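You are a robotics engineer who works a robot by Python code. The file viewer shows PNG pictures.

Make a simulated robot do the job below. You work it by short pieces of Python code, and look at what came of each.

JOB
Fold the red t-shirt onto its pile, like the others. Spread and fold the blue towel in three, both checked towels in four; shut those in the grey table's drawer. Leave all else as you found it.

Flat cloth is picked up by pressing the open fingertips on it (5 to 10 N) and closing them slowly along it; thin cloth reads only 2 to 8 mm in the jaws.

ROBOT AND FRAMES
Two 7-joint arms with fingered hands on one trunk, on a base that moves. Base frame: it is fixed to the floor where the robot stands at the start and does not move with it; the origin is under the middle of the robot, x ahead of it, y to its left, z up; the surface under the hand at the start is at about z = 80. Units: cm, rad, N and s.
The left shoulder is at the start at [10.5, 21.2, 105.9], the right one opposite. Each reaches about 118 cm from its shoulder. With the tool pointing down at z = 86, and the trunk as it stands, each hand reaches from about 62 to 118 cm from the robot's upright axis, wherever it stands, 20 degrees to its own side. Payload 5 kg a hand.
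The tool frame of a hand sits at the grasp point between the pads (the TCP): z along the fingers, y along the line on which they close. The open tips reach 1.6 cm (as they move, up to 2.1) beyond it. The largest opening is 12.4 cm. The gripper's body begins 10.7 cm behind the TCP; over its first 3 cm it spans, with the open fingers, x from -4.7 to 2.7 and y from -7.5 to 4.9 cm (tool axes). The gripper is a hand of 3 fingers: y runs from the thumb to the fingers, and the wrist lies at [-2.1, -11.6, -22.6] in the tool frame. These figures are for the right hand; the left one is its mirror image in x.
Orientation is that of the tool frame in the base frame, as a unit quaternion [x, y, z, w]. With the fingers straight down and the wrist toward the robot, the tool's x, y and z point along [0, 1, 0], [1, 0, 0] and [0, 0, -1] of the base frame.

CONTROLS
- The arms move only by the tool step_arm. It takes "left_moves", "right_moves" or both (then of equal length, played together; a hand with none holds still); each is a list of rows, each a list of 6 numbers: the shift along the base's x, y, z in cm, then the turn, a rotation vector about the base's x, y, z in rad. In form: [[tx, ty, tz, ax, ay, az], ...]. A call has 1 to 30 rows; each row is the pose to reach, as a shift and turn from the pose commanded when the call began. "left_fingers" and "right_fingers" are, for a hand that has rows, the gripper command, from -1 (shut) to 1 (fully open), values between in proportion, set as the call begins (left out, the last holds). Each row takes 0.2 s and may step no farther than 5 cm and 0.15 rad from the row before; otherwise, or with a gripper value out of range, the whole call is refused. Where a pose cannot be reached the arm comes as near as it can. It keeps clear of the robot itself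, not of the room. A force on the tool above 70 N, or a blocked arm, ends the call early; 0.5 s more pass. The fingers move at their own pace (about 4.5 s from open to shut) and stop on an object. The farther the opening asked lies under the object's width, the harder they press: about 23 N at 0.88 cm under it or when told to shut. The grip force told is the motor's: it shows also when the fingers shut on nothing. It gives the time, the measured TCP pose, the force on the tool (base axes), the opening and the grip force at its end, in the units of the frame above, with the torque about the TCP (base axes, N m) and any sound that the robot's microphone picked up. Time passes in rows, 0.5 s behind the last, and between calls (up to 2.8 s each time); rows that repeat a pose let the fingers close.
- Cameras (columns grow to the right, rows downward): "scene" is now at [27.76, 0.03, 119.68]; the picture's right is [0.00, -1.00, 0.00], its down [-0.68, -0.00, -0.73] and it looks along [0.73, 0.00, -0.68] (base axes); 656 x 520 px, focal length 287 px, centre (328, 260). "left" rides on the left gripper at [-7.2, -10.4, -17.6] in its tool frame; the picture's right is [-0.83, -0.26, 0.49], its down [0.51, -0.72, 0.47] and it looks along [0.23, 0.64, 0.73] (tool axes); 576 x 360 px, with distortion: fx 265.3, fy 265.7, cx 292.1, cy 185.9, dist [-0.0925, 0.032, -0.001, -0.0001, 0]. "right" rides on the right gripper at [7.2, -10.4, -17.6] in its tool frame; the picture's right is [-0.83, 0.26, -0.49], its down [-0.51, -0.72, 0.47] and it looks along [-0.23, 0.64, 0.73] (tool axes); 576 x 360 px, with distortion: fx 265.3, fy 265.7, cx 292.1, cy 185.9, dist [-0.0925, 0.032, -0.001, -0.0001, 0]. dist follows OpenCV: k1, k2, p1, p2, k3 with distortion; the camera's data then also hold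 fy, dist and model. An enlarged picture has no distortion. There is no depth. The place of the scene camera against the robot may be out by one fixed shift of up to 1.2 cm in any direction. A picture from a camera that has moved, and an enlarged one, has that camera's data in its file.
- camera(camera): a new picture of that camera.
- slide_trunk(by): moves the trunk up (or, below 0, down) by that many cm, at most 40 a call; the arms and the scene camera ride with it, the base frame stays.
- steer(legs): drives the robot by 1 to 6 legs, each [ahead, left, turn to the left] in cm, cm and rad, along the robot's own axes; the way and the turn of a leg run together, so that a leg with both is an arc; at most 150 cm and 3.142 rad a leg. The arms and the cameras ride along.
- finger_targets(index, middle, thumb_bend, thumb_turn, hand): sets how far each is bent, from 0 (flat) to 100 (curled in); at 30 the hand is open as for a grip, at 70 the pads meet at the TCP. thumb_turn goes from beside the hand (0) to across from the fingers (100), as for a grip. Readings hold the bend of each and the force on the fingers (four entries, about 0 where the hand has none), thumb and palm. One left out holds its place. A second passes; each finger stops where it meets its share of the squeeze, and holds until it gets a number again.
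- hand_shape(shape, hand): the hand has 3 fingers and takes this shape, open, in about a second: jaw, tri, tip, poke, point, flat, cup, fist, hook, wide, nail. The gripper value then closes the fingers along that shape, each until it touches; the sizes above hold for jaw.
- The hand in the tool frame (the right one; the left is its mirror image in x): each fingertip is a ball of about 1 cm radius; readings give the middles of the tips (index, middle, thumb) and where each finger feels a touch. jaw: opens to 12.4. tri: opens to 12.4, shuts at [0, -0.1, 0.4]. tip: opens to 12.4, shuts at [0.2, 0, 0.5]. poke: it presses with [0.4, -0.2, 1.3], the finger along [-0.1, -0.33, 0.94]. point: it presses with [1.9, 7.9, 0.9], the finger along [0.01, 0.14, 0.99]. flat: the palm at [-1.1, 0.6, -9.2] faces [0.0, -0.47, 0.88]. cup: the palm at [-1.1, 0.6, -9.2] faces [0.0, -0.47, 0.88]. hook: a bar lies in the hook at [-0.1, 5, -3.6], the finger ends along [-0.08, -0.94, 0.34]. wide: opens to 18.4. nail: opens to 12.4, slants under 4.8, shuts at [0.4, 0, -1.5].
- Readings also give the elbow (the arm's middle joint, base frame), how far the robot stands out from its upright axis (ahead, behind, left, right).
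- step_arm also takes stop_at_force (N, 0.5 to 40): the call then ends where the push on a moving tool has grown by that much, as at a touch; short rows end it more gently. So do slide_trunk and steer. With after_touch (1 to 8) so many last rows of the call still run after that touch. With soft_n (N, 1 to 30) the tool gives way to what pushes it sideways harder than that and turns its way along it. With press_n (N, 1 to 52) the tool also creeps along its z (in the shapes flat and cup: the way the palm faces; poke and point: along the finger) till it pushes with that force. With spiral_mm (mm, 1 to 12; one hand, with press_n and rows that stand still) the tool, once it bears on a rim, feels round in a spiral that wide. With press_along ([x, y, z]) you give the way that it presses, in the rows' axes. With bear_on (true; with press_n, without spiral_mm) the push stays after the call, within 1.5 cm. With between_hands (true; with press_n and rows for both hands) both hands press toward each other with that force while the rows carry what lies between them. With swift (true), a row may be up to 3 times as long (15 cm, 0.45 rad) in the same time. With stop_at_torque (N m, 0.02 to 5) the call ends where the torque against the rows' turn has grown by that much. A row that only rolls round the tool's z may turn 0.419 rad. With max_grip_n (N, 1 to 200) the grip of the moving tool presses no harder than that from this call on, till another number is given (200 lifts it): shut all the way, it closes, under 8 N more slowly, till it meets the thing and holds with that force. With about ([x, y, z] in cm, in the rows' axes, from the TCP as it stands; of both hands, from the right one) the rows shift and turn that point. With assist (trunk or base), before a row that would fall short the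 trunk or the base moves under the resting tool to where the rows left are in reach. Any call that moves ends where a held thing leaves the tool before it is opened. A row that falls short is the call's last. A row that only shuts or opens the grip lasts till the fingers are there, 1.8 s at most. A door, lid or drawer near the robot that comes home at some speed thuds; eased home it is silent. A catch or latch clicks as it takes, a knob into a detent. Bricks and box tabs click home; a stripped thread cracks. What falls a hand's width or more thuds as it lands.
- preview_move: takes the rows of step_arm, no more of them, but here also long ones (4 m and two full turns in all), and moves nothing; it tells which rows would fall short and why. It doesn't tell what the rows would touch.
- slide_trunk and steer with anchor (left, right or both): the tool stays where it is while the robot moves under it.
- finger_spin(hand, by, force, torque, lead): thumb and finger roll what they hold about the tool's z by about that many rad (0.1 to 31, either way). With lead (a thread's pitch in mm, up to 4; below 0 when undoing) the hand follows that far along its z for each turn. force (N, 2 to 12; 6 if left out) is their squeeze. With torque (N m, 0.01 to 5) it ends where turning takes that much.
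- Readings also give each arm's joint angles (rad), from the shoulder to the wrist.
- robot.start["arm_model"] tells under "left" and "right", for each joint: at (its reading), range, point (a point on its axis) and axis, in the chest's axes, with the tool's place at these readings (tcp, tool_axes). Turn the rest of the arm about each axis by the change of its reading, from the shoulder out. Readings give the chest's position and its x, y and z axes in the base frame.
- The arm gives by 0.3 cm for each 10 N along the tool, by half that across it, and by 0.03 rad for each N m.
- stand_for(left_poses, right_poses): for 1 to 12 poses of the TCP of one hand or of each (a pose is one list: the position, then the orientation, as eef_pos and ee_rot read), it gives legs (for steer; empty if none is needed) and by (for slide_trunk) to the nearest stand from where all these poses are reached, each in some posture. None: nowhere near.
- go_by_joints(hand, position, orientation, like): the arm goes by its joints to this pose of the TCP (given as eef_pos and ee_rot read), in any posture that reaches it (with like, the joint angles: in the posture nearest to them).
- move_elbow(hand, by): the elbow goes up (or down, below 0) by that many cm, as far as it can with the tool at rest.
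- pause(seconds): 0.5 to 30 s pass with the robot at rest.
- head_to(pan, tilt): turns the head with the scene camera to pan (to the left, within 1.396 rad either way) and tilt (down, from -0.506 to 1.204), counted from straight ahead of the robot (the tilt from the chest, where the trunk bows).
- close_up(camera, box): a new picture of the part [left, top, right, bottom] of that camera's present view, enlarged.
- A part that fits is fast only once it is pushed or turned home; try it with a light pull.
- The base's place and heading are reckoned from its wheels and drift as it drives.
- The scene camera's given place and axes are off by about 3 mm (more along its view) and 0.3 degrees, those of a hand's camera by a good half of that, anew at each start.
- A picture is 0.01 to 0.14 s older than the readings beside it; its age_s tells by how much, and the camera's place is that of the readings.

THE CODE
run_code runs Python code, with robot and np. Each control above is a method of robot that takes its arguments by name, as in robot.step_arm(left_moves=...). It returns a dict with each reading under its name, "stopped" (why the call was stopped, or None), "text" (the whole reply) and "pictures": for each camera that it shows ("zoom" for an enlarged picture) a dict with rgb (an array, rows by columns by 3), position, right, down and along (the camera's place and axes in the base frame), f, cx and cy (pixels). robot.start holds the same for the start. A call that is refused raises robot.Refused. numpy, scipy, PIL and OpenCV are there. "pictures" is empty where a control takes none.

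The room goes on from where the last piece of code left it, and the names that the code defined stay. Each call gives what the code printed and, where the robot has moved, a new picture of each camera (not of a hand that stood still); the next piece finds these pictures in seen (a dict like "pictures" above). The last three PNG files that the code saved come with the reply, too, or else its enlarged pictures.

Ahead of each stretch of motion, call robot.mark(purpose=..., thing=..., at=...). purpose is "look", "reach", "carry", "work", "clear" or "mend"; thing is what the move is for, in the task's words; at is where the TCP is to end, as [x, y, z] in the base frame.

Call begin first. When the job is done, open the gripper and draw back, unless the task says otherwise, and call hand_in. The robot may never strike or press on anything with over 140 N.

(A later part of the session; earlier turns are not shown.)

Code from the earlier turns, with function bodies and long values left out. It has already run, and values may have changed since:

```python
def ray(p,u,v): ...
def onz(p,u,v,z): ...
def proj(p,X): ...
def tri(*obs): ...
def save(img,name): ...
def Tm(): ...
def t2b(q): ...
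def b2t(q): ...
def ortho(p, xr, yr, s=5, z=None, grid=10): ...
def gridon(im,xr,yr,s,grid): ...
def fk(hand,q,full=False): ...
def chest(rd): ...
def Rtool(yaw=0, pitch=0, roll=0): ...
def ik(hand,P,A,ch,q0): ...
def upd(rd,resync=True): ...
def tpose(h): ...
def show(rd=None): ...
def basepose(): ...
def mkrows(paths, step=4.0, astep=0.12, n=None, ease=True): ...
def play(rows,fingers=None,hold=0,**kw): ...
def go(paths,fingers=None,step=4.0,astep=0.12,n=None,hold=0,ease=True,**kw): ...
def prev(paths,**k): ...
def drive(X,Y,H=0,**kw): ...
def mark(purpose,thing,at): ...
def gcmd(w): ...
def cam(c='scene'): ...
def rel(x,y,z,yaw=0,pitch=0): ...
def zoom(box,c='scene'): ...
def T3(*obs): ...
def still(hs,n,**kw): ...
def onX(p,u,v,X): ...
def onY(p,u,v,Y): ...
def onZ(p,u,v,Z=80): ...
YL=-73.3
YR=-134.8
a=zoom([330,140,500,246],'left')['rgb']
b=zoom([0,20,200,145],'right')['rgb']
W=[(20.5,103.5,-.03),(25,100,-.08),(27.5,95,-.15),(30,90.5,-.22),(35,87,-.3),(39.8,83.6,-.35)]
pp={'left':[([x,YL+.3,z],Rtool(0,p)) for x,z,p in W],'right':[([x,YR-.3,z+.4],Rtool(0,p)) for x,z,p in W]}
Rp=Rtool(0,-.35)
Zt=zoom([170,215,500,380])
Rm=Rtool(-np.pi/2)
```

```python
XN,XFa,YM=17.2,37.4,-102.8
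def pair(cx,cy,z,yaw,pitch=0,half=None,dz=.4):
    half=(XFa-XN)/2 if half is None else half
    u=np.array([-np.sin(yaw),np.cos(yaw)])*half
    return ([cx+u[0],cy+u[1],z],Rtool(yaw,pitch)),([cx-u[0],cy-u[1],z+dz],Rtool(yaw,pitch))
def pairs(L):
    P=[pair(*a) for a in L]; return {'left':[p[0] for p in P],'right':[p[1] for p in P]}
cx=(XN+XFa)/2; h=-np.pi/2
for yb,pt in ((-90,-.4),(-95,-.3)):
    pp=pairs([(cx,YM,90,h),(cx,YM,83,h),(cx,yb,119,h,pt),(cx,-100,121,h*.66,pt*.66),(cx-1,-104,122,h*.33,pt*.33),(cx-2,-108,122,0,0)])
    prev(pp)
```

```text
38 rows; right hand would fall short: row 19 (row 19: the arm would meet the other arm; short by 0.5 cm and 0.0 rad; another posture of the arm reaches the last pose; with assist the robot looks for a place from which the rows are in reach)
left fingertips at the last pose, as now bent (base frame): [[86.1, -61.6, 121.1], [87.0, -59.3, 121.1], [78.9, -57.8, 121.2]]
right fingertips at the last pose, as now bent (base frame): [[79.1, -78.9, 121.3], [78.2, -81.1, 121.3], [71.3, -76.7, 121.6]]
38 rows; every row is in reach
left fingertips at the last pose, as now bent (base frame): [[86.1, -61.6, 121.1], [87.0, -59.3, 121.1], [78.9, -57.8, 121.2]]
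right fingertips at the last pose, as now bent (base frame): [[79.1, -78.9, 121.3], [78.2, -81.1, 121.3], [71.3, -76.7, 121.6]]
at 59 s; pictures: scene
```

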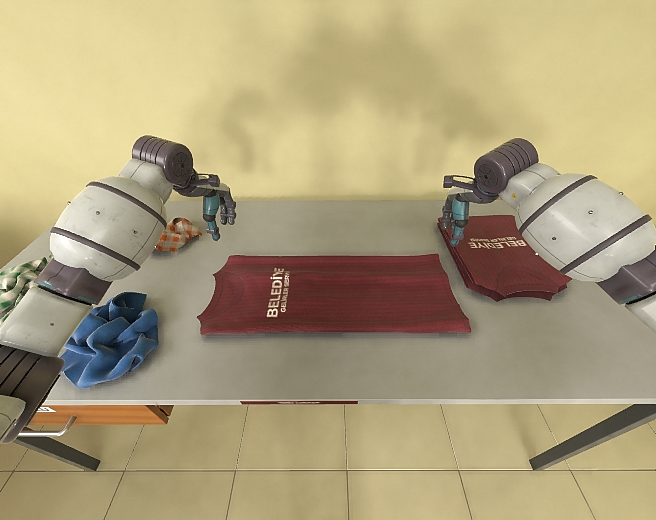

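```python
mark('reach','red t-shirt',[XFa,YM,82])
go(pairs([(cx,YM,89.5,h),(cx,YM,83.6,h)]))
still(['left','right'],7,press_n=8); show()
mark('work','red t-shirt',[XFa,YM,82])
still(['left','right'],10,press_n=8,fingers=-1); show()
save(zoom([230,220,430,378])['rgb'],'a.png')
```

```text
t 65.3 stopped None base [ -47.12 -101.85   -0.01]
  left [  37.41 -102.9    81.83] F [0.13 0.48 6.2 ] w 5.95 gf 0.1 [0.0, 0.0, 0.0, 0.1, 0.0, 0.1] q [ 1.46  0.28 -1.    0.98  1.5  -1.26 -1.11]
  right [  17.19 -103.02   82.2 ] F [ 1.04 -0.44  7.3 ] w 6.05 gf 0.0 [0.1, 0.1, 0.0, 0.0, 0.1, 0.0] q [ 1.94  0.22 -2.    1.63 -1.74  1.77 -0.13]
   ["left joints allow a turn about the tool's z of: [0.175, -0.524]", "right joints allow a turn about the tool's z of: [0.175, -2.618]"]
t 70.3 stopped None base [ -47.12 -101.85   -0.01]
  left [  37.35 -102.89   81.88] F [0.59 0.13 7.3 ] w 0.0 gf 23.3 [0.0, 0.0, 0.0, 0.0, 0.0, 0.0] q [ 1.46  0.28 -1.    0.98  1.5  -1.26 -1.11]
  right [  17.13 -102.97   82.2 ] F [-1.06 -0.32  8.3 ] w 0.14 gf 22.9 [0.0, 0.0, 0.1, 0.1, 0.0, 0.0] q [ 1.94  0.22 -2.    1.63 -1.74  1.77 -0.13]
   ["left joints allow a turn about the tool's z of: [0.175, -0.524]", "right joints allow a turn about the tool's z of: [0.175, -2.618]"]
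at 71 s; pictures: scene, right, left, a.png
```

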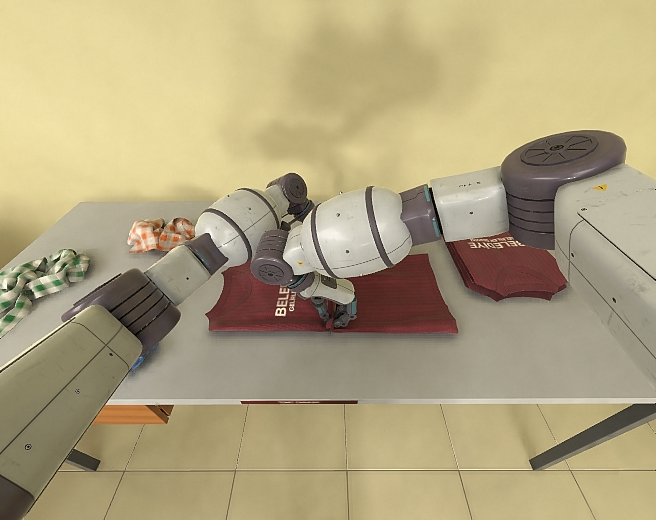

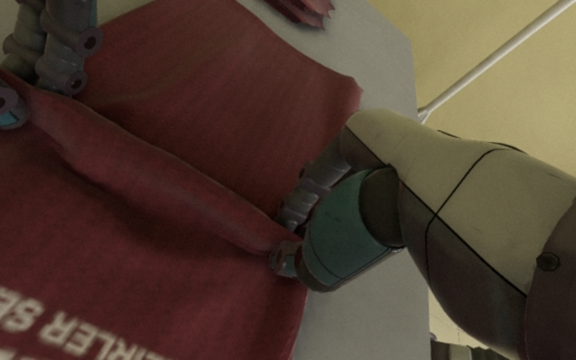

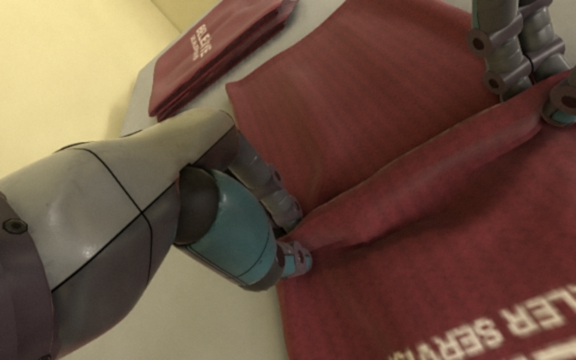

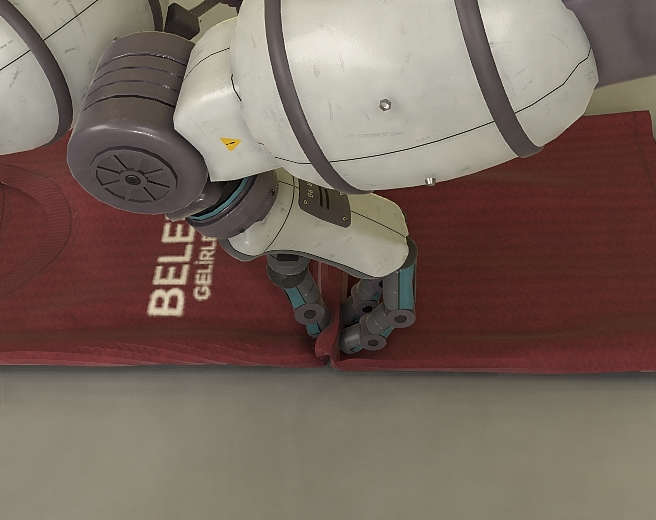

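```python
pp=pairs([(cx,-102,86,h),(cx,-96,118,h,-.3)])
pp2=pairs([(cx,-102,86,h),(cx,-96,118,h,-.3),(cx,-100,121,h*.66,-.2),(cx-1,-104,122,h*.33,-.1),(cx-2,-108,122,0,0)])
prev(pp2)
mark('carry','red t-shirt',[XFa,-96,118])
go(pp,step=2.5); show()
```

```text
24 rows; every row is in reach
left fingertips at the last pose, as now bent (base frame): [[83.2, -60.3, 121.0], [83.8, -58.1, 120.9], [81.2, -58.6, 121.1]]
right fingertips at the last pose, as now bent (base frame): [[76.4, -77.5, 121.6], [75.3, -79.7, 121.5], [73.7, -77.4, 121.6]]
t 77.8 stopped None base [ -47.11 -101.85   -0.01]
  left [ 37.52 -95.95 117.39] F [ 0.04 -0.09 -0.6 ] w 0.0 gf 23.0 [0.1, 0.0, 0.1, 0.1, 0.0, 0.0] q [ 1.97  0.35 -1.16  1.07  1.62 -1.69 -0.82]
  right [ 17.31 -96.01 117.98] F [ 0.63  0.04 -0.3 ] w 0.0 gf 23.3 [0.0, 0.1, 0.0, 0.1, 0.0, 0.0] q [ 2.48  0.28 -1.84  1.69 -1.2   1.75 -0.26]
   ["left joints allow a turn about the tool's z of: [0.175, -0.175]", "right joints allow a turn about the tool's z of: [3.84, -2.618]"]
at 78 s; pictures: scene, right, left
```

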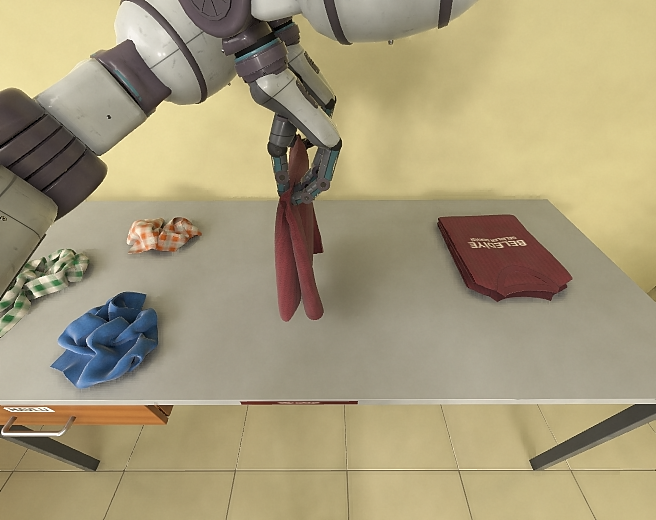

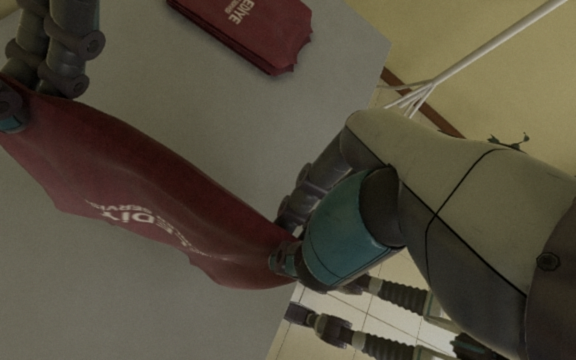

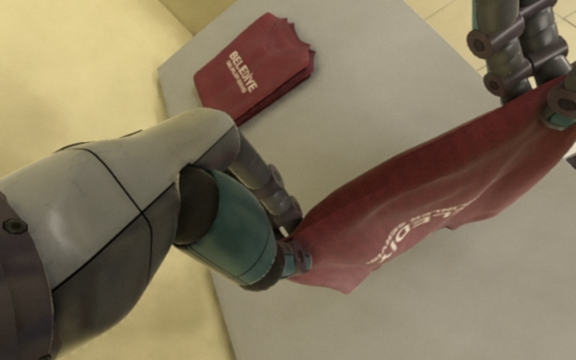

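```python
Rr=seen['right']
print('wheels',onZ(Rr,287,311,6),onZ(Rr,340,283,6),'stand',[onZ(Rr,*q,0) for q in[(376,87),(385,105),(410,118)]],onZ(Rr,437,80,30),'wall foot',onZ(Rr,440,130,0))
mark('carry','red t-shirt',[25,-98,122])
go(pairs([(cx,-100,121,h*.66,-.2),(cx-1,-104,122,h*.33,-.1),(cx-2,-108,122,0,0)]),step=3,astep=.1); show()
```

```text
wheels [-36.42 -90.12   6.  ] [ -60.16 -114.95    6.  ] stand [array([ -40.15, -264.57,    0.  ]), array([ -52.92, -254.69,    0.  ]), array([ -78.95, -261.27,    0.  ])] [ -71.14 -276.1    30.  ] wall foot [-113.15 -274.09    0.  ]
t 82.7 stopped None base [ -47.12 -101.85   -0.01]
  left [ 25.36 -97.89 121.5 ] F [ 0.02 -0.32 -0.5 ] w 0.0 gf 23.0 [0.0, 0.0, 0.1, 0.1, 0.0, 0.0] q [ 1.99  0.61 -1.2   1.91  1.07 -1.69  1.17]
  right [  25.44 -118.1   121.98] F [ 0.09  0.04 -0.8 ] w 0.0 gf 23.2 [0.0, 0.1, 0.0, 0.0, 0.1, 0.0] q [ 2.5   0.85 -1.83  1.95 -1.8   1.27 -1.99]
   ["left joints allow a turn about the tool's z of: [3.84, -2.269]", "right joints allow a turn about the tool's z of: [5.411, -0.698]"]
at 83 s; pictures: scene, right, left
```

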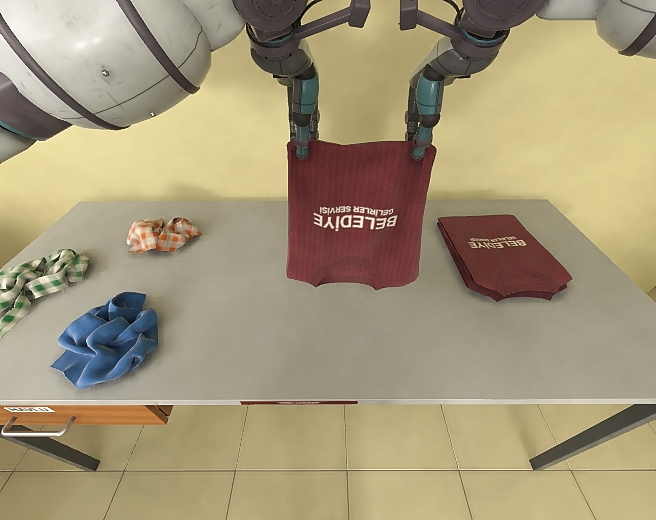

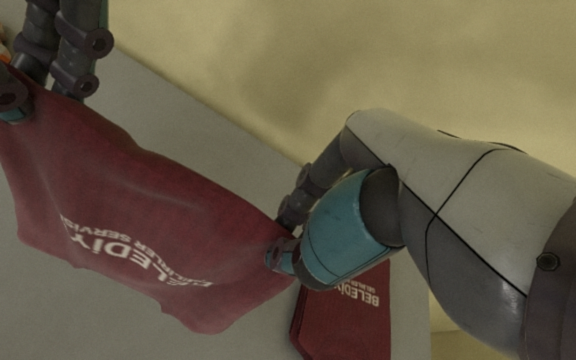

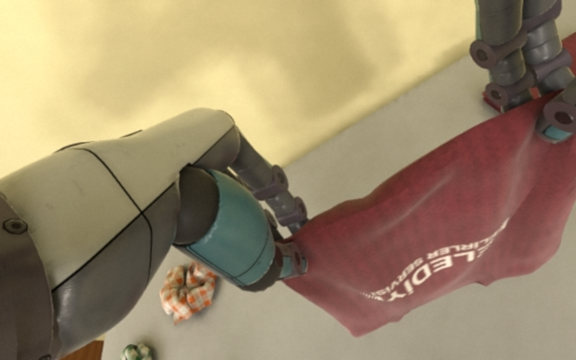

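```python
S4=seen['scene']; Z4=zoom([425,200,585,327])
print([onX(S4,*q,23.5) for q in[(315,287),(377,290),(288,278),(417,282)]])
mark('carry','red t-shirt',[29,-142,122])
drive(-43,-146,0); show()
S5=cam(); Z5=zoom([270,170,440,305]); save(np.hstack([Z4['rgb'],Z5['rgb']]),'a.png')
```

```text
[array([ 23.5 , -98.88,  86.86]), array([  23.5 , -115.15,   85.62]), array([ 23.5 , -92.19,  90.29]), array([  23.5 , -125.03,   88.68])]
t 89.1 stopped None base [ -42.66 -145.44   -0.01]
  left [  29.96 -141.93  121.43] F [ 0.24 -0.33 -0.5 ] w 0.0 gf 22.9 [0.0, 0.0, 0.0, 0.1, 0.0, 0.0] q [ 1.99  0.61 -1.2   1.91  1.07 -1.69  1.17]
  right [  29.78 -162.21  122.  ] F [ 0.22 -0.02 -0.8 ] w 0.0 gf 22.7 [0.1, 0.0, 0.0, 0.1, 0.1, 0.1] q [ 2.5   0.85 -1.83  1.95 -1.8   1.27 -2.  ]
at 90 s; pictures: scene, right, left, a.png
```

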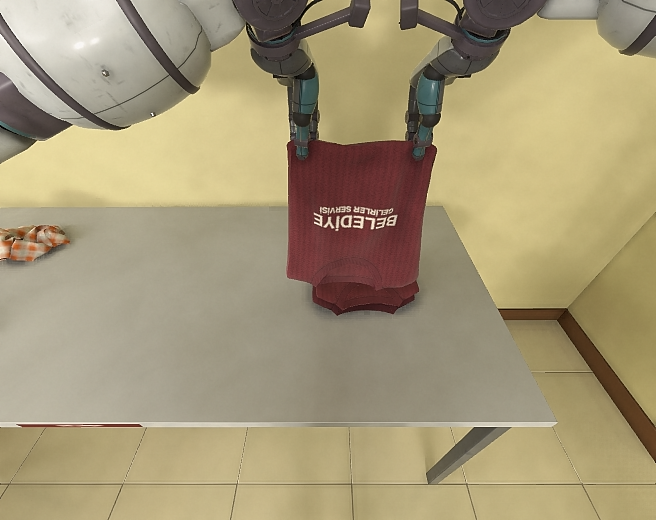

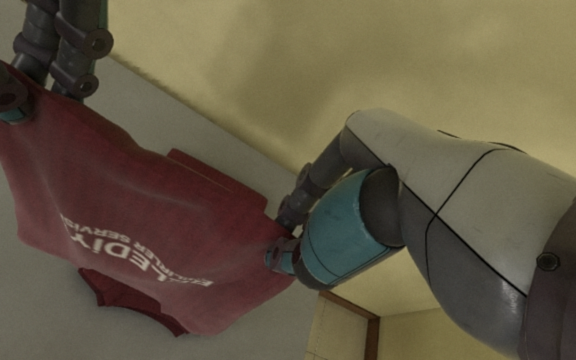

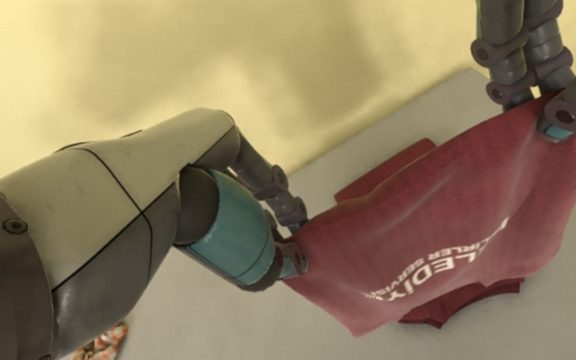

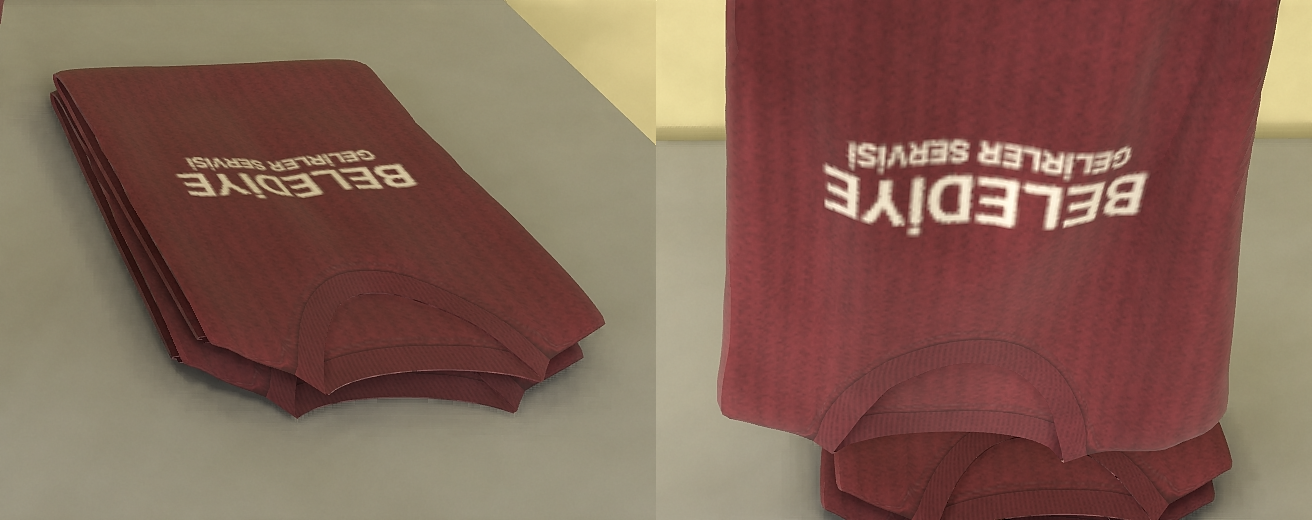

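```python
print('S4',[onZ(S4,*q) for q in[(548,200),(81,202),(241,400.5),(358,400.5),(650,399.5)]])
print('S5',[onZ(S5,*q) for q in[(443,206),(555,422),(17,424),(142,423.5)]])
Z6=zoom([300,255,430,330]); save(Z6['rgb'],'a.png')
ZL=zoom([320,110,560,345],'left'); save(ZL['rgb'],'b.png')
ZR=zoom([10,130,310,350],'right'); save(ZR['rgb'],'c.png')
```

```text
S4 [array([  77.12, -193.41,   80.  ]), array([76.24, -1.17, 80.  ]), array([ -2.19, -83.84,  80.  ]), array([  -2.27, -108.5 ,   80.  ]), array([  -2.27, -170.2 ,   80.  ])]
S5 [array([  76.78, -193.07,   80.  ]), array([  -2.44, -191.29,   80.  ]), array([ -1.45, -83.87,  80.  ]), array([  -1.68, -108.74,   80.  ])]
at 91 s; pictures: a.png, b.png, c.png
```

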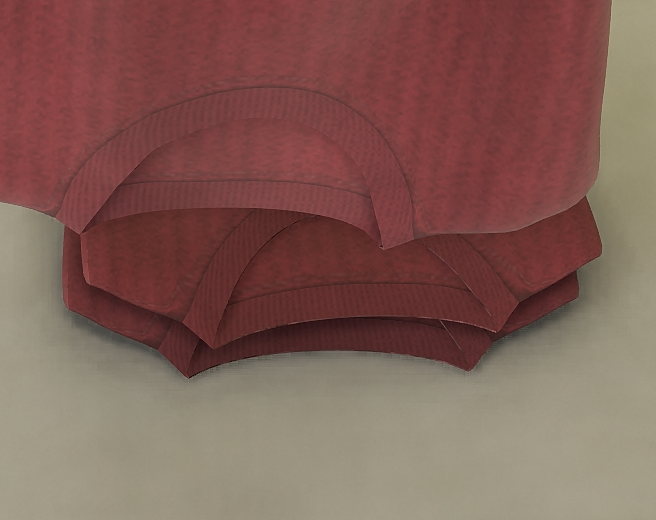

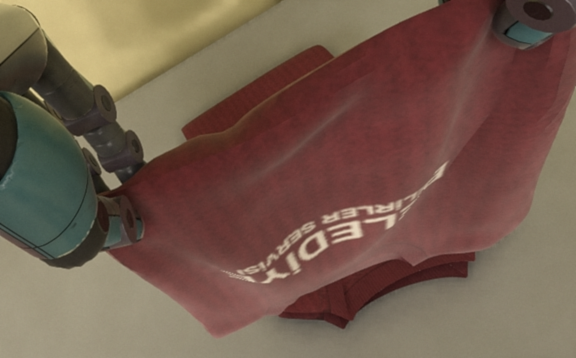

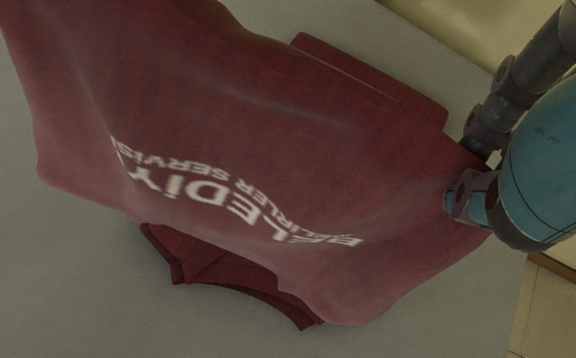

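```python
print('pile top CL',T3((Z4,328,395),(Z6,214,349)),T3((Z6,214,349),(ZL,352,319),(ZR,186,283)))
print('pile top CR',T3((Z4,544,381),(Z6,498,333)),T3((Z6,498,333),(ZL,474,259),(ZR,319,322)))
print('pile low CL',T3((Z4,298,418),(Z6,190,378)),T3((Z6,190,378),(ZL,343,328),(ZR,173,284)))
print('pile low CR',T3((Z4,513,413),(Z6,469,373)),T3((Z6,469,373),(ZL,466,277),(ZR,301,331)))
print('pile SL',T3((Z4,207,343),(Z6,85,282)),'SR',T3((Z4,605,324),(Z6,602,255)))
print('pile far',T3((ZL,183,127),(ZR,299,32)),T3((ZL,320,46),(ZR,447,108)),[onZ(Z4,*q,83) for q in[(55,73),(360,62)]])
print('hang CL',T3((Z6,80,234),(ZL,279,314),(ZR,138,223)))
print('hang CR',T3((Z6,382,248),(ZL,413,265),(ZR,280,289)))
print('hang shoulder L',T3((Z5,68,416),(ZL,217,337),(ZR,39,177)))
```

```text
pile top CL (array([  23.41, -149.88,   83.  ]), array([0.02, 0.02])) (array([  23.45, -149.31,   83.22]), array([0.58, 0.32, 0.62]))
pile top CR (array([  24.25, -164.52,   83.2 ]), array([0.1, 0.1])) (array([  24.35, -163.82,   82.97]), array([0.74, 0.53, 0.72]))
pile low CL (array([  23.21, -148.69,   80.84]), array([0.01, 0.01])) (array([  23.12, -148.02,   81.24]), array([0.67, 0.4 , 0.59]))
pile low CR (array([  23.45, -163.24,   80.86]), array([0.08, 0.08])) (array([  23.2 , -162.49,   81.1 ]), array([0.67, 0.52, 0.54]))
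pile SL (array([  27.46, -143.24,   83.59]), array([0.01, 0.01])) SR (array([  28.61, -170.77,   84.08]), array([0.05, 0.05]))
pile far (array([  53.31, -143.04,   90.82]), array([0.35, 0.35])) (array([  52.6 , -165.26,   92.62]), array([0.83, 0.83])) [array([  60.18, -142.36,   83.  ]), array([  61.81, -170.2 ,   83.  ])]
hang CL (array([  26.06, -142.89,   89.07]), array([0.28, 0.39, 0.42]))
hang CR (array([  25.36, -157.58,   88.54]), array([0.51, 0.49, 0.48]))
hang shoulder L (array([  25.85, -136.04,   93.01]), array([0.48, 0.3 , 0.7 ]))
at 91 s; pictures: none, as the robot has not moved
```

```python
YC=-157.0; yw=0.03
W=[(27,120,0),(26.5,116.6,0),(29.5,114.6,0),(34,111.6,-.02),(40.5,106.7,-.05),(46.5,100.7,-.1),(51.5,94.7,-.15),(55.3,89.8,-.2),(57.5,87.2,-.22)]
pp=pairs([(x,YC+(x-27)*yw*.7-(0 if i else -1),z,yw,p) for i,(x,z,p) in enumerate(W)])
prev(pp,step=2.2)
```

```text
25 rows; every row is in reach
left fingertips at the last pose, as now bent (base frame): [[94.1, -117.2, 86.6], [95.3, -114.6, 86.5], [92.7, -115.0, 87.2]]
right fingertips at the last pose, as now bent (base frame): [[88.3, -134.4, 87.0], [87.0, -136.6, 87.0], [85.9, -134.0, 87.6]]
at 91 s; pictures: scene
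```

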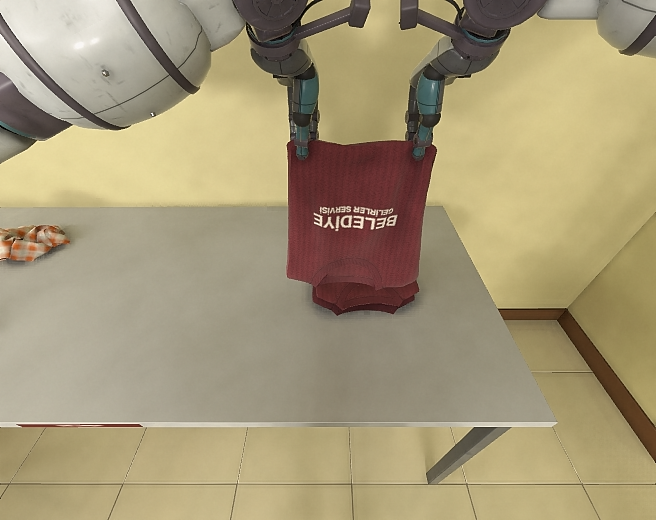

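```python
mark('carry','red t-shirt',[57.5,-146.5,87.2])
go({k:v[:5] for k,v in pp.items()},step=2.0); show()
save(zoom([270,150,470,335])['rgb'],'a.png')
```

```text
t 94.1 stopped None base [ -42.66 -145.44   -0.01]
  left [  40.1  -146.51  106.71] F [ 0.15 -0.37 -0.3 ] w 0.0 gf 23.0 [0.1, 0.1, 0.1, 0.0, 0.0, 0.1] q [ 1.85  0.46 -1.34  1.61  0.91 -1.5   1.14]
  right [  40.8  -166.75  107.18] F [ 0.09  0.04 -0.5 ] w 0.0 gf 22.8 [0.1, 0.0, 0.1, 0.1, 0.1, 0.0] q [ 2.27  0.79 -1.91  1.66 -1.87  1.03 -2.19]
   ["left joints allow a turn about the tool's z of: [2.618, -2.269]", "right joints allow a turn about the tool's z of: [2.967, -0.524]"]
at 94 s; pictures: scene, right, left, a.png
```

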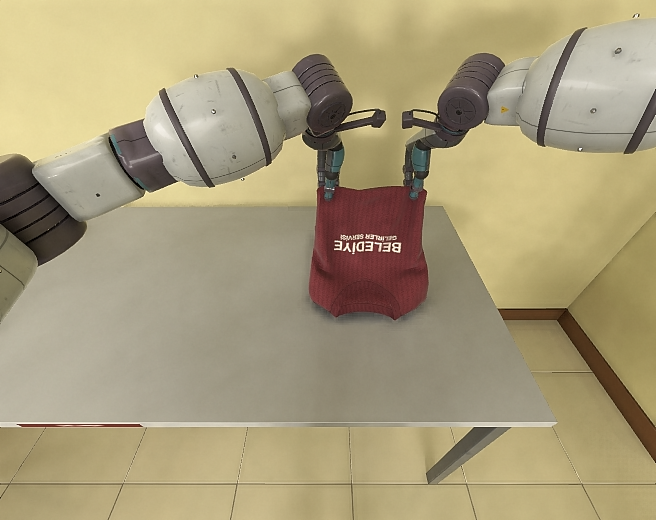

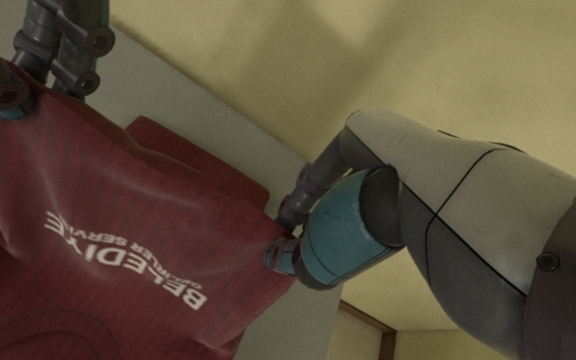

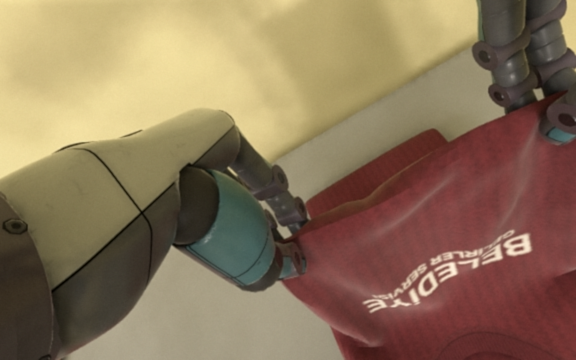

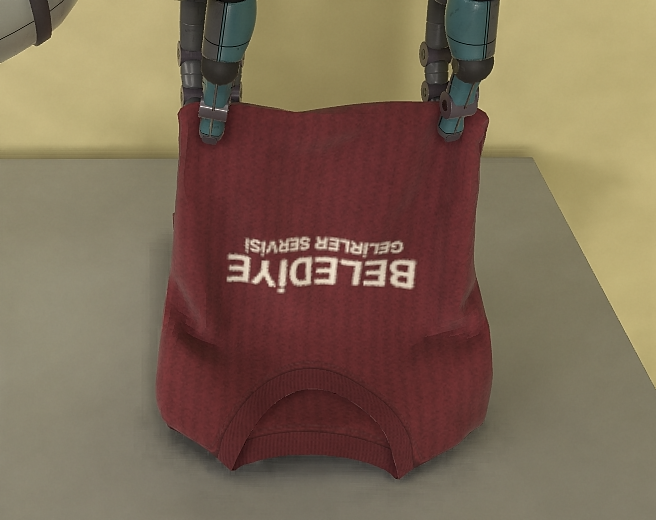

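```python
go({k:v[5:] for k,v in pp.items()},step=2.0); show()
Z=zoom([285,190,465,335]); save(Z['rgb'],'a.png'); save(ortho(Z,(15,70),(-182,-132),s=11,z=85,grid=5),'b.png')
```

```text
t 98.7 stopped None base [ -42.67 -145.44   -0.01]
  left [  57.1  -146.2    87.32] F [-0.5  -0.09  0.4 ] w 0.0 gf 23.7 [0.0, 0.0, 0.0, 0.0, 0.0, 0.1] q [ 1.75  0.04 -1.33  0.53  1.02 -1.11  0.58]
  right [  57.72 -166.38   87.62] F [-0.13  0.06 -0.1 ] w 0.0 gf 23.7 [0.0, 0.0, 0.1, 0.0, 0.0, 0.1] q [ 1.89  0.31 -1.81  0.63 -1.55  0.93 -2.81]
   ["left joints allow a turn about the tool's z of: [0.524, -0.349]", "right joints allow a turn about the tool's z of: [0.873, 0.0]"]
at 99 s; pictures: scene, right, left, a.png, b.png
```

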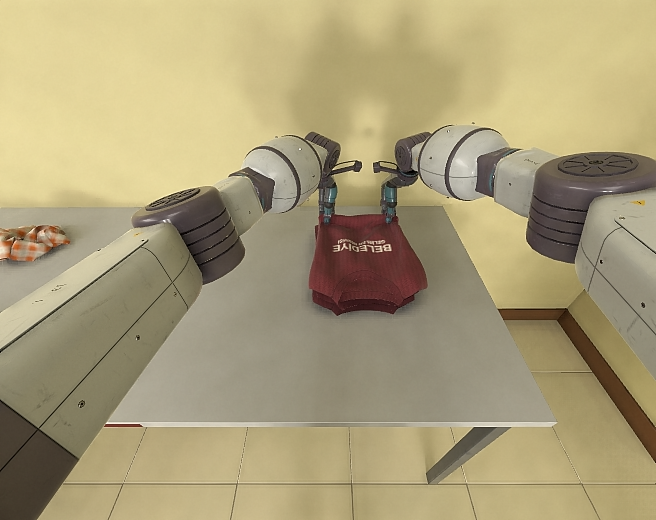

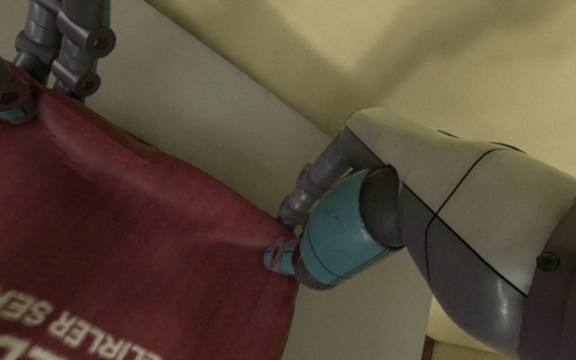

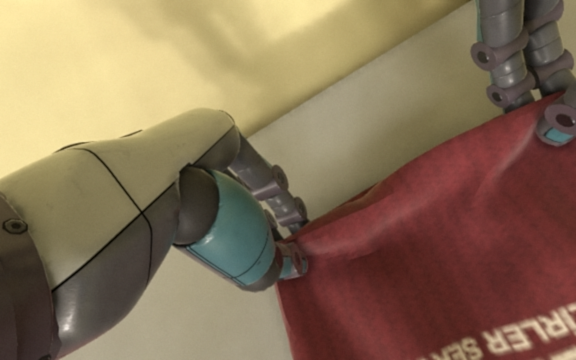

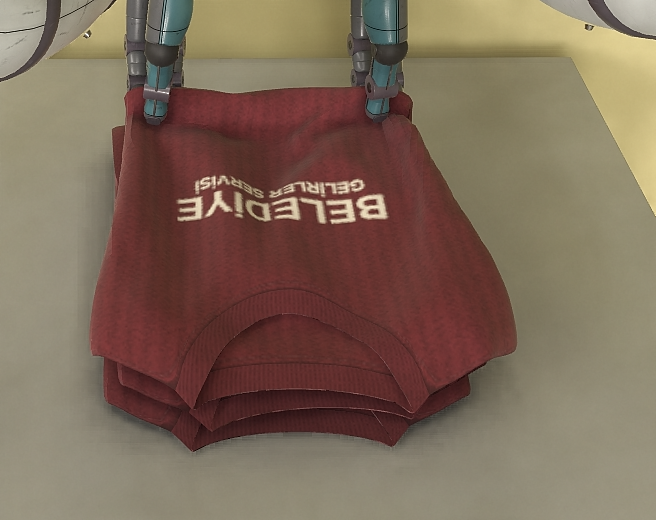

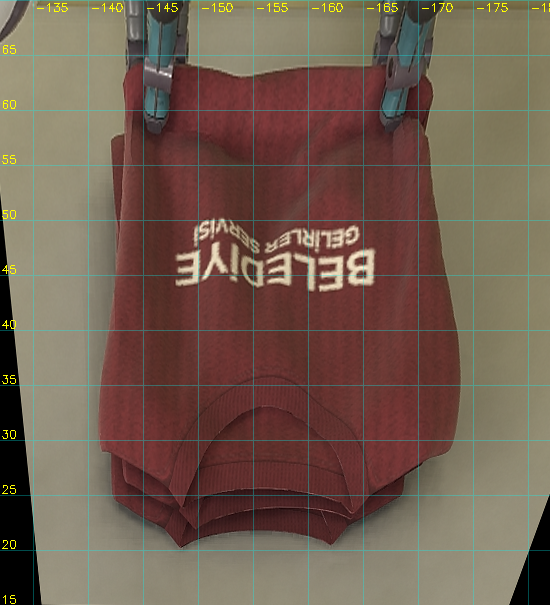

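```python
mark('clear','red t-shirt',[5,-108,96])
go(pairs([(58,-156.3,88.2,yw,-.2)]),fingers={'left':gcmd(5),'right':gcmd(5)},n=5,ease=False)
a=pairs([(57,-156.3,94,yw,-.1),(48,-155,99,0,0)])
a['left']+= [rel(58,34,98)]; a['right']+=[rel(58,-38,98)]
prev(a); go(a); show()
Z=zoom([285,190,465,335]); save(Z['rgb'],'a.png'); save(ortho(Z,(15,70),(-182,-132),s=11,z=85.5,grid=5),'b.png')
```

```text
18 rows; every row is in reach
left fingertips at the last pose, as now bent (base frame): [[71.3, -70.6, 97.5], [72.2, -68.5, 97.5], [65.1, -67.2, 97.6]]
right fingertips at the last pose, as now bent (base frame): [[44.6, -135.8, 97.5], [43.7, -138.0, 97.6], [37.7, -133.8, 97.6]]
t 104.7 stopped None base [ -42.66 -145.44   -0.01]
  left [  15.6  -111.86   98.02] F [-0.28 -0.11  0.1 ] w 4.99 gf 0.0 [0.1, 0.1, 0.1, 0.0, 0.0, 0.0] q [ 1.62  1.44 -1.36  2.32  0.88 -1.11  1.04]
  right [  15.02 -183.8    97.96] F [ 0.15  0.17 -0.2 ] w 5.04 gf 0.1 [0.1, 0.1, 0.0, 0.0, 0.0, 0.0] q [ 2.29  1.49 -2.06  2.28 -2.22  0.99 -2.14]
   ["left joints allow a turn about the tool's z of: [3.84, -1.92]", "right joints allow a turn about the tool's z of: [5.585, -0.524]"]
at 105 s; pictures: scene, right, left, a.png, b.png
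```

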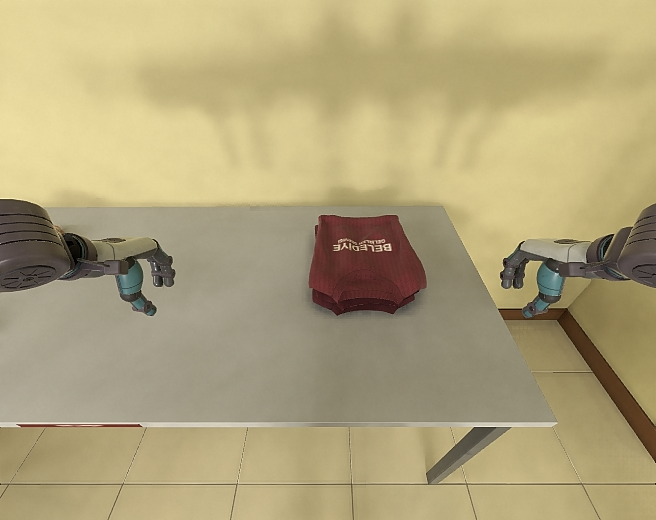

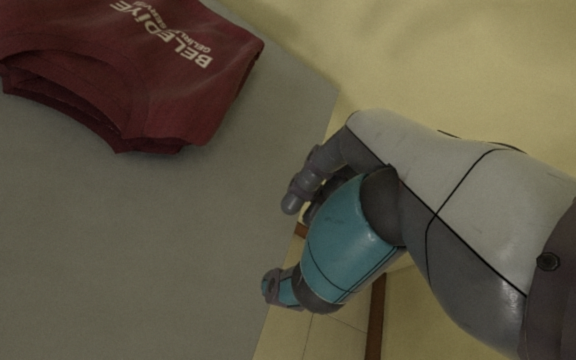

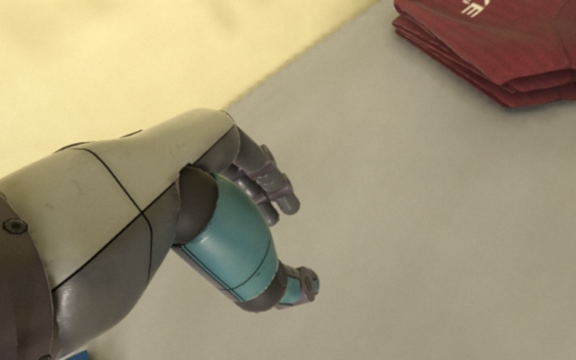

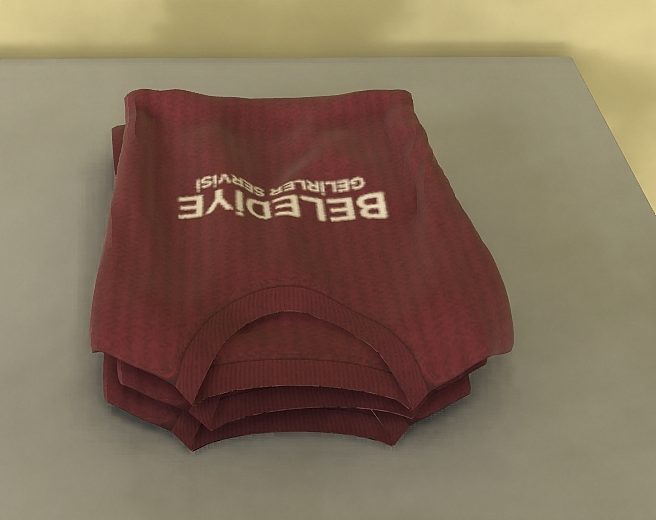

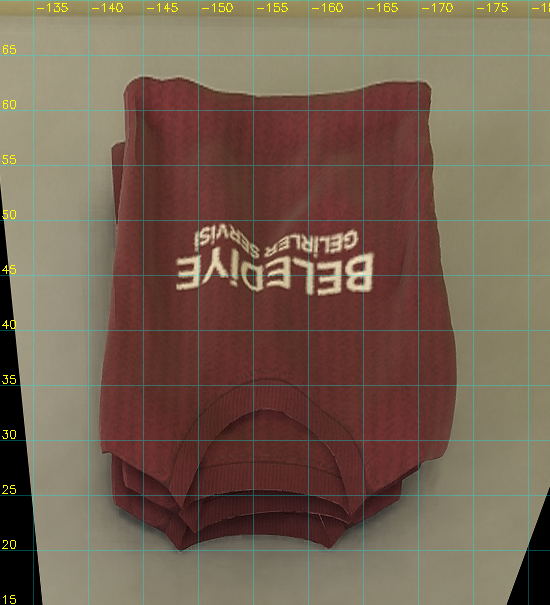

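```python
a=zoom([376,0,576,125],'left'); b=zoom([0,0,280,175],'right')
save(np.clip(np.hstack([a['rgb'],b['rgb']]).astype(float)*1.4,0,255).astype(np.uint8),'a.png')
print(T3((Z,92,350),(a,362,243)), T3((Z,508,352),(b,425,298)),T3((Z,412,95),(b,540,86)))
```

```text
(array([  28.33, -141.14,   85.09]), array([0.8, 0.8])) (array([  28.61, -172.  ,   85.48]), array([0.11, 0.11])) (array([  55.42, -169.34,   89.78]), array([0.02, 0.02]))
at 105 s; pictures: a.png
```

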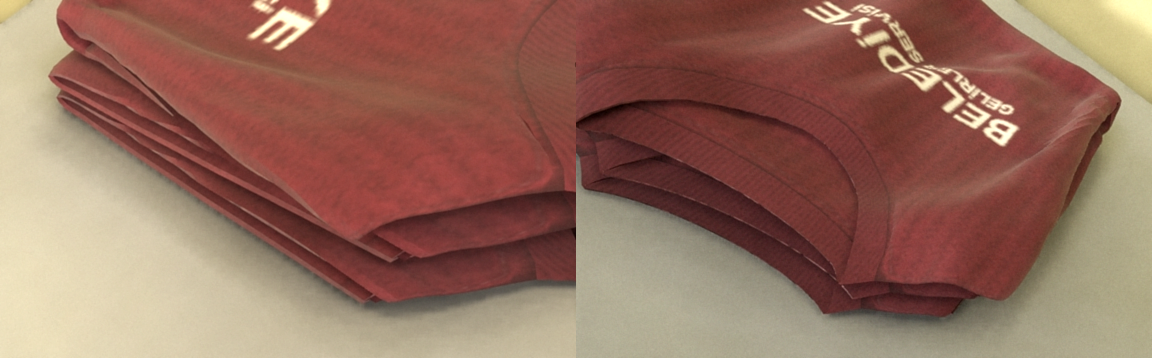

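```python
mark('work','red t-shirt',[57.5,-146.5,88])
a=pairs([(40,-156.3,98,0,.2,11),(52.5,-156.3,93.5,0,.35,10.3)])
go(a,fingers={'left':gcmd(1.3),'right':gcmd(1.3)})
show()
a=zoom([300,160,576,332],'left'); b=zoom([0,140,300,327],'right')
save(np.clip(np.hstack([a['rgb'],b['rgb']]).astype(float)*1.4,0,255).astype(np.uint8),'a.png')
```

```text
t 108.4 stopped None base [ -42.66 -145.44   -0.01]
  left [  52.41 -145.99   93.58] F [-0.04  0.09  0.3 ] w 1.42 gf 0.1 [0.1, 0.0, 0.1, 0.0, 0.0, 0.0] q [ 1.68  0.41 -1.45  1.41  0.37 -1.07  1.28]
  right [  52.43 -166.52   93.99] F [-1.1  -0.22  0.6 ] w 1.15 gf 0.0 [0.0, 0.0, 0.0, 0.0, 0.0, 0.0] q [ 2.01  0.69 -1.95  1.49 -2.62  0.72 -1.67]
   ["left joints allow a turn about the tool's z of: [0.873, -2.094]", "right joints allow a turn about the tool's z of: [2.793, -0.698]"]
at 108 s; pictures: scene, right, left, a.png
```

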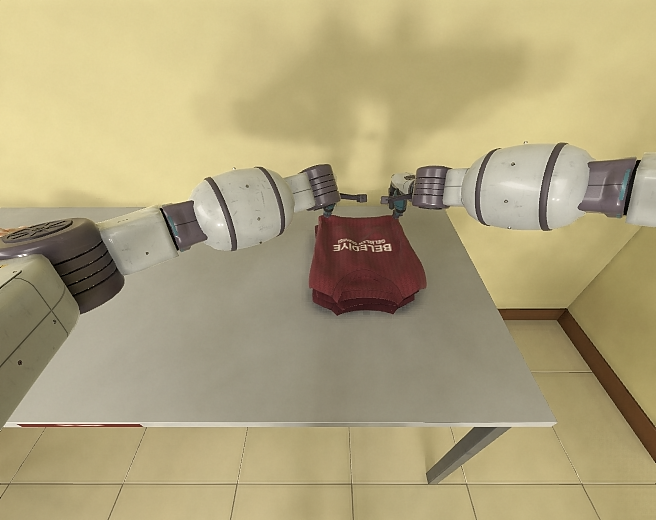

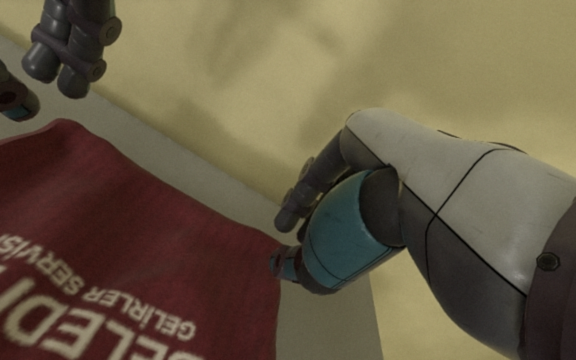

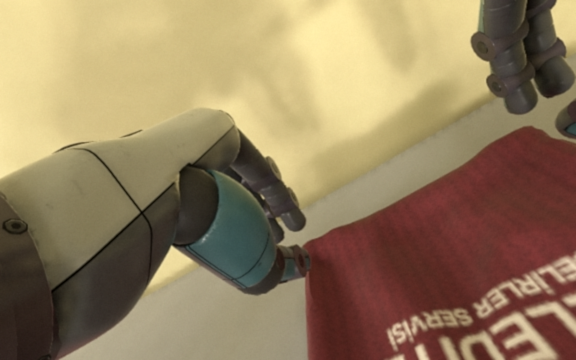

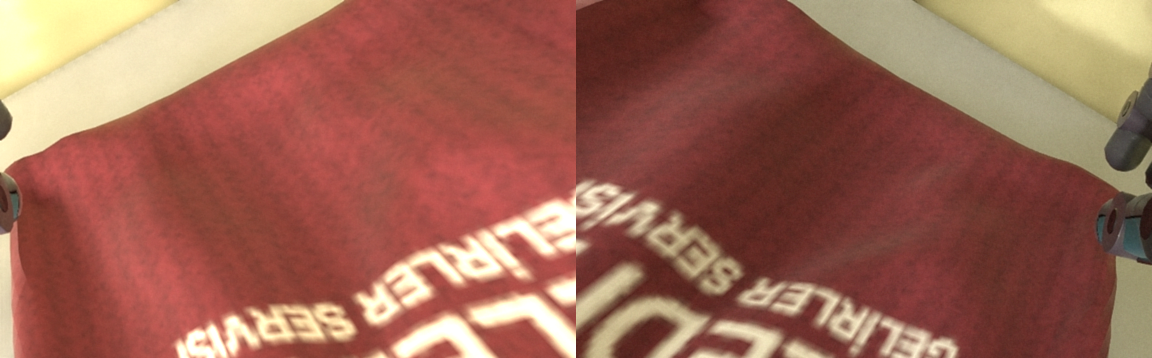

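```python
print(T3((seen['left'],308,243),(seen['right'],66,119),(Z,128,94)),T3((seen['left'],531,126),(seen['right'],281,243),(Z,410,93)))
go(pairs([(55.8,-156.3,91,0,.35,10.3),(58,-156.3,87.2,0,.35,10.3)]),step=1.0,stop_at_force=5); show()
save(zoom([285,190,465,335])['rgb'],'a.png')
```

```text
(array([  58.58, -143.99,   87.66]), array([0.76, 0.38, 0.39])) (array([  57.66, -169.05,   87.94]), array([0.78, 0.81, 0.89]))
t 112.4 stopped None base [ -42.66 -145.44   -0.01]
  left [  57.91 -145.94   87.28] F [-0.32 -0.02  0.5 ] w 1.42 gf 0.0 [0.0, 0.0, 0.0, 0.0, 0.0, 0.0] q [ 1.64  0.3  -1.46  1.13  0.34 -0.89  1.25]
  right [  57.96 -166.55   87.74] F [-1.45 -0.15  1.  ] w 1.15 gf 0.0 [0.0, 0.0, 0.0, 0.1, 0.0, 0.1] q [ 1.9   0.57 -1.94  1.22 -2.63  0.58 -1.69]
   ["left joints allow a turn about the tool's z of: [0.698, -1.396]", "right joints allow a turn about the tool's z of: [1.92, -0.698]"]
at 112 s; pictures: scene, right, left, a.png
```

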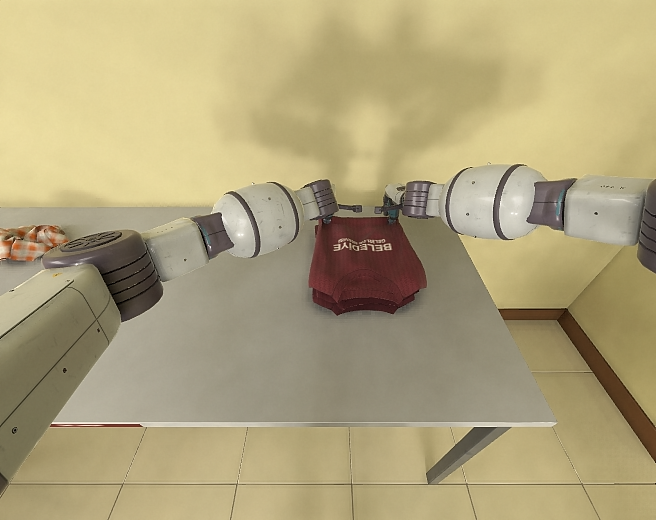

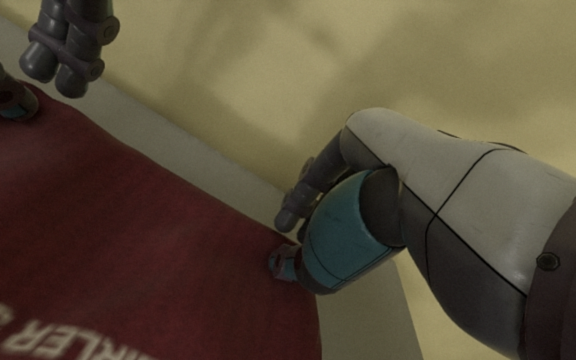

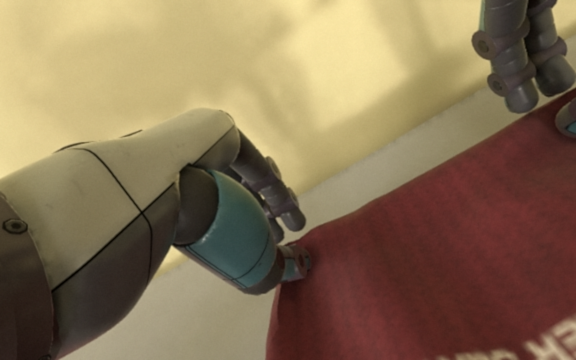

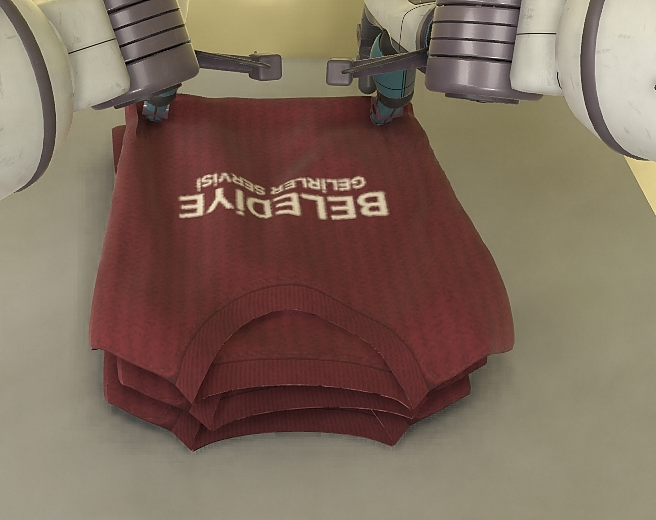

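```python
go(pairs([(58.1,-156.3,85.9,0,.35,10.3)]),step=.5,stop_at_force=3); show()
mark('clear','red t-shirt',[12,-110,98])
a=pairs([(57.5,-156.3,92.5,0,.3,10.3),(48,-155,98,0,.15)])
a['left']+= [rel(56,36,98)]; a['right']+=[rel(56,-36,98)]
go(a,fingers={'left':gcmd(2),'right':gcmd(2)}); show()
Z=zoom([285,190,465,335]); save(Z['rgb'],'a.png')
a=zoom([376,0,576,125],'left'); b=zoom([0,0,280,175],'right')
save(np.clip(np.hstack([a['rgb'],b['rgb']]).astype(float)*1.4,0,255).astype(np.uint8),'b.png')
```

```text
t 113.8 stopped stopped in row 4 (right hand): the force on the tool changed by as much as was asked; the commanded pose now lies on the row's line, as far along as the tool got base [ -42.65 -145.44   -0.01]
  left [  57.91 -145.94   86.73] F [ 0.02 -0.32  1.8 ] w 1.25 gf 0.1 [0.0, 0.1, 0.0, 0.0, 0.1, 0.2] q [ 1.63  0.3  -1.46  1.12  0.33 -0.89  1.25]
  right [  57.96 -166.49   87.39] F [-1.6  -0.32  3.4 ] w 1.22 gf 0.1 [0.1, 0.1, 0.0, 0.0, 0.0, 0.0] q [ 1.9   0.56 -1.94  1.21 -2.64  0.58 -1.69]
   ["left joints allow a turn about the tool's z of: [0.698, -1.396]", "right joints allow a turn about the tool's z of: [1.92, -0.698]", "stopped in row 4 (right hand): the force on the tool changed by as much as was asked; the commanded pose now lies on the row's line, as far along as the tool got"]
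t 118.0 stopped None base [ -42.65 -145.44   -0.01]
  left [  13.72 -109.91   97.82] F [ 0.07  0.35 -0.5 ] w 1.97 gf 0.0 [0.0, 0.0, 0.0, 0.0, 0.1, 0.0] q [ 1.57  1.5  -1.33  2.35  0.88 -1.07  1.03]
  right [  13.19 -181.92   97.77] F [ 0.48 -0.13 -0.2 ] w 1.92 gf 0.1 [0.0, 0.1, 0.0, 0.1, 0.0, 0.0] q [ 2.29  1.49 -2.08  2.34 -2.26  1.01 -2.09]
   ["left joints allow a turn about the tool's z of: [3.84, -1.92]", "right joints allow a turn about the tool's z of: [5.411, -0.524]"]
at 118 s; pictures: scene, right, left, a.png, b.png
```

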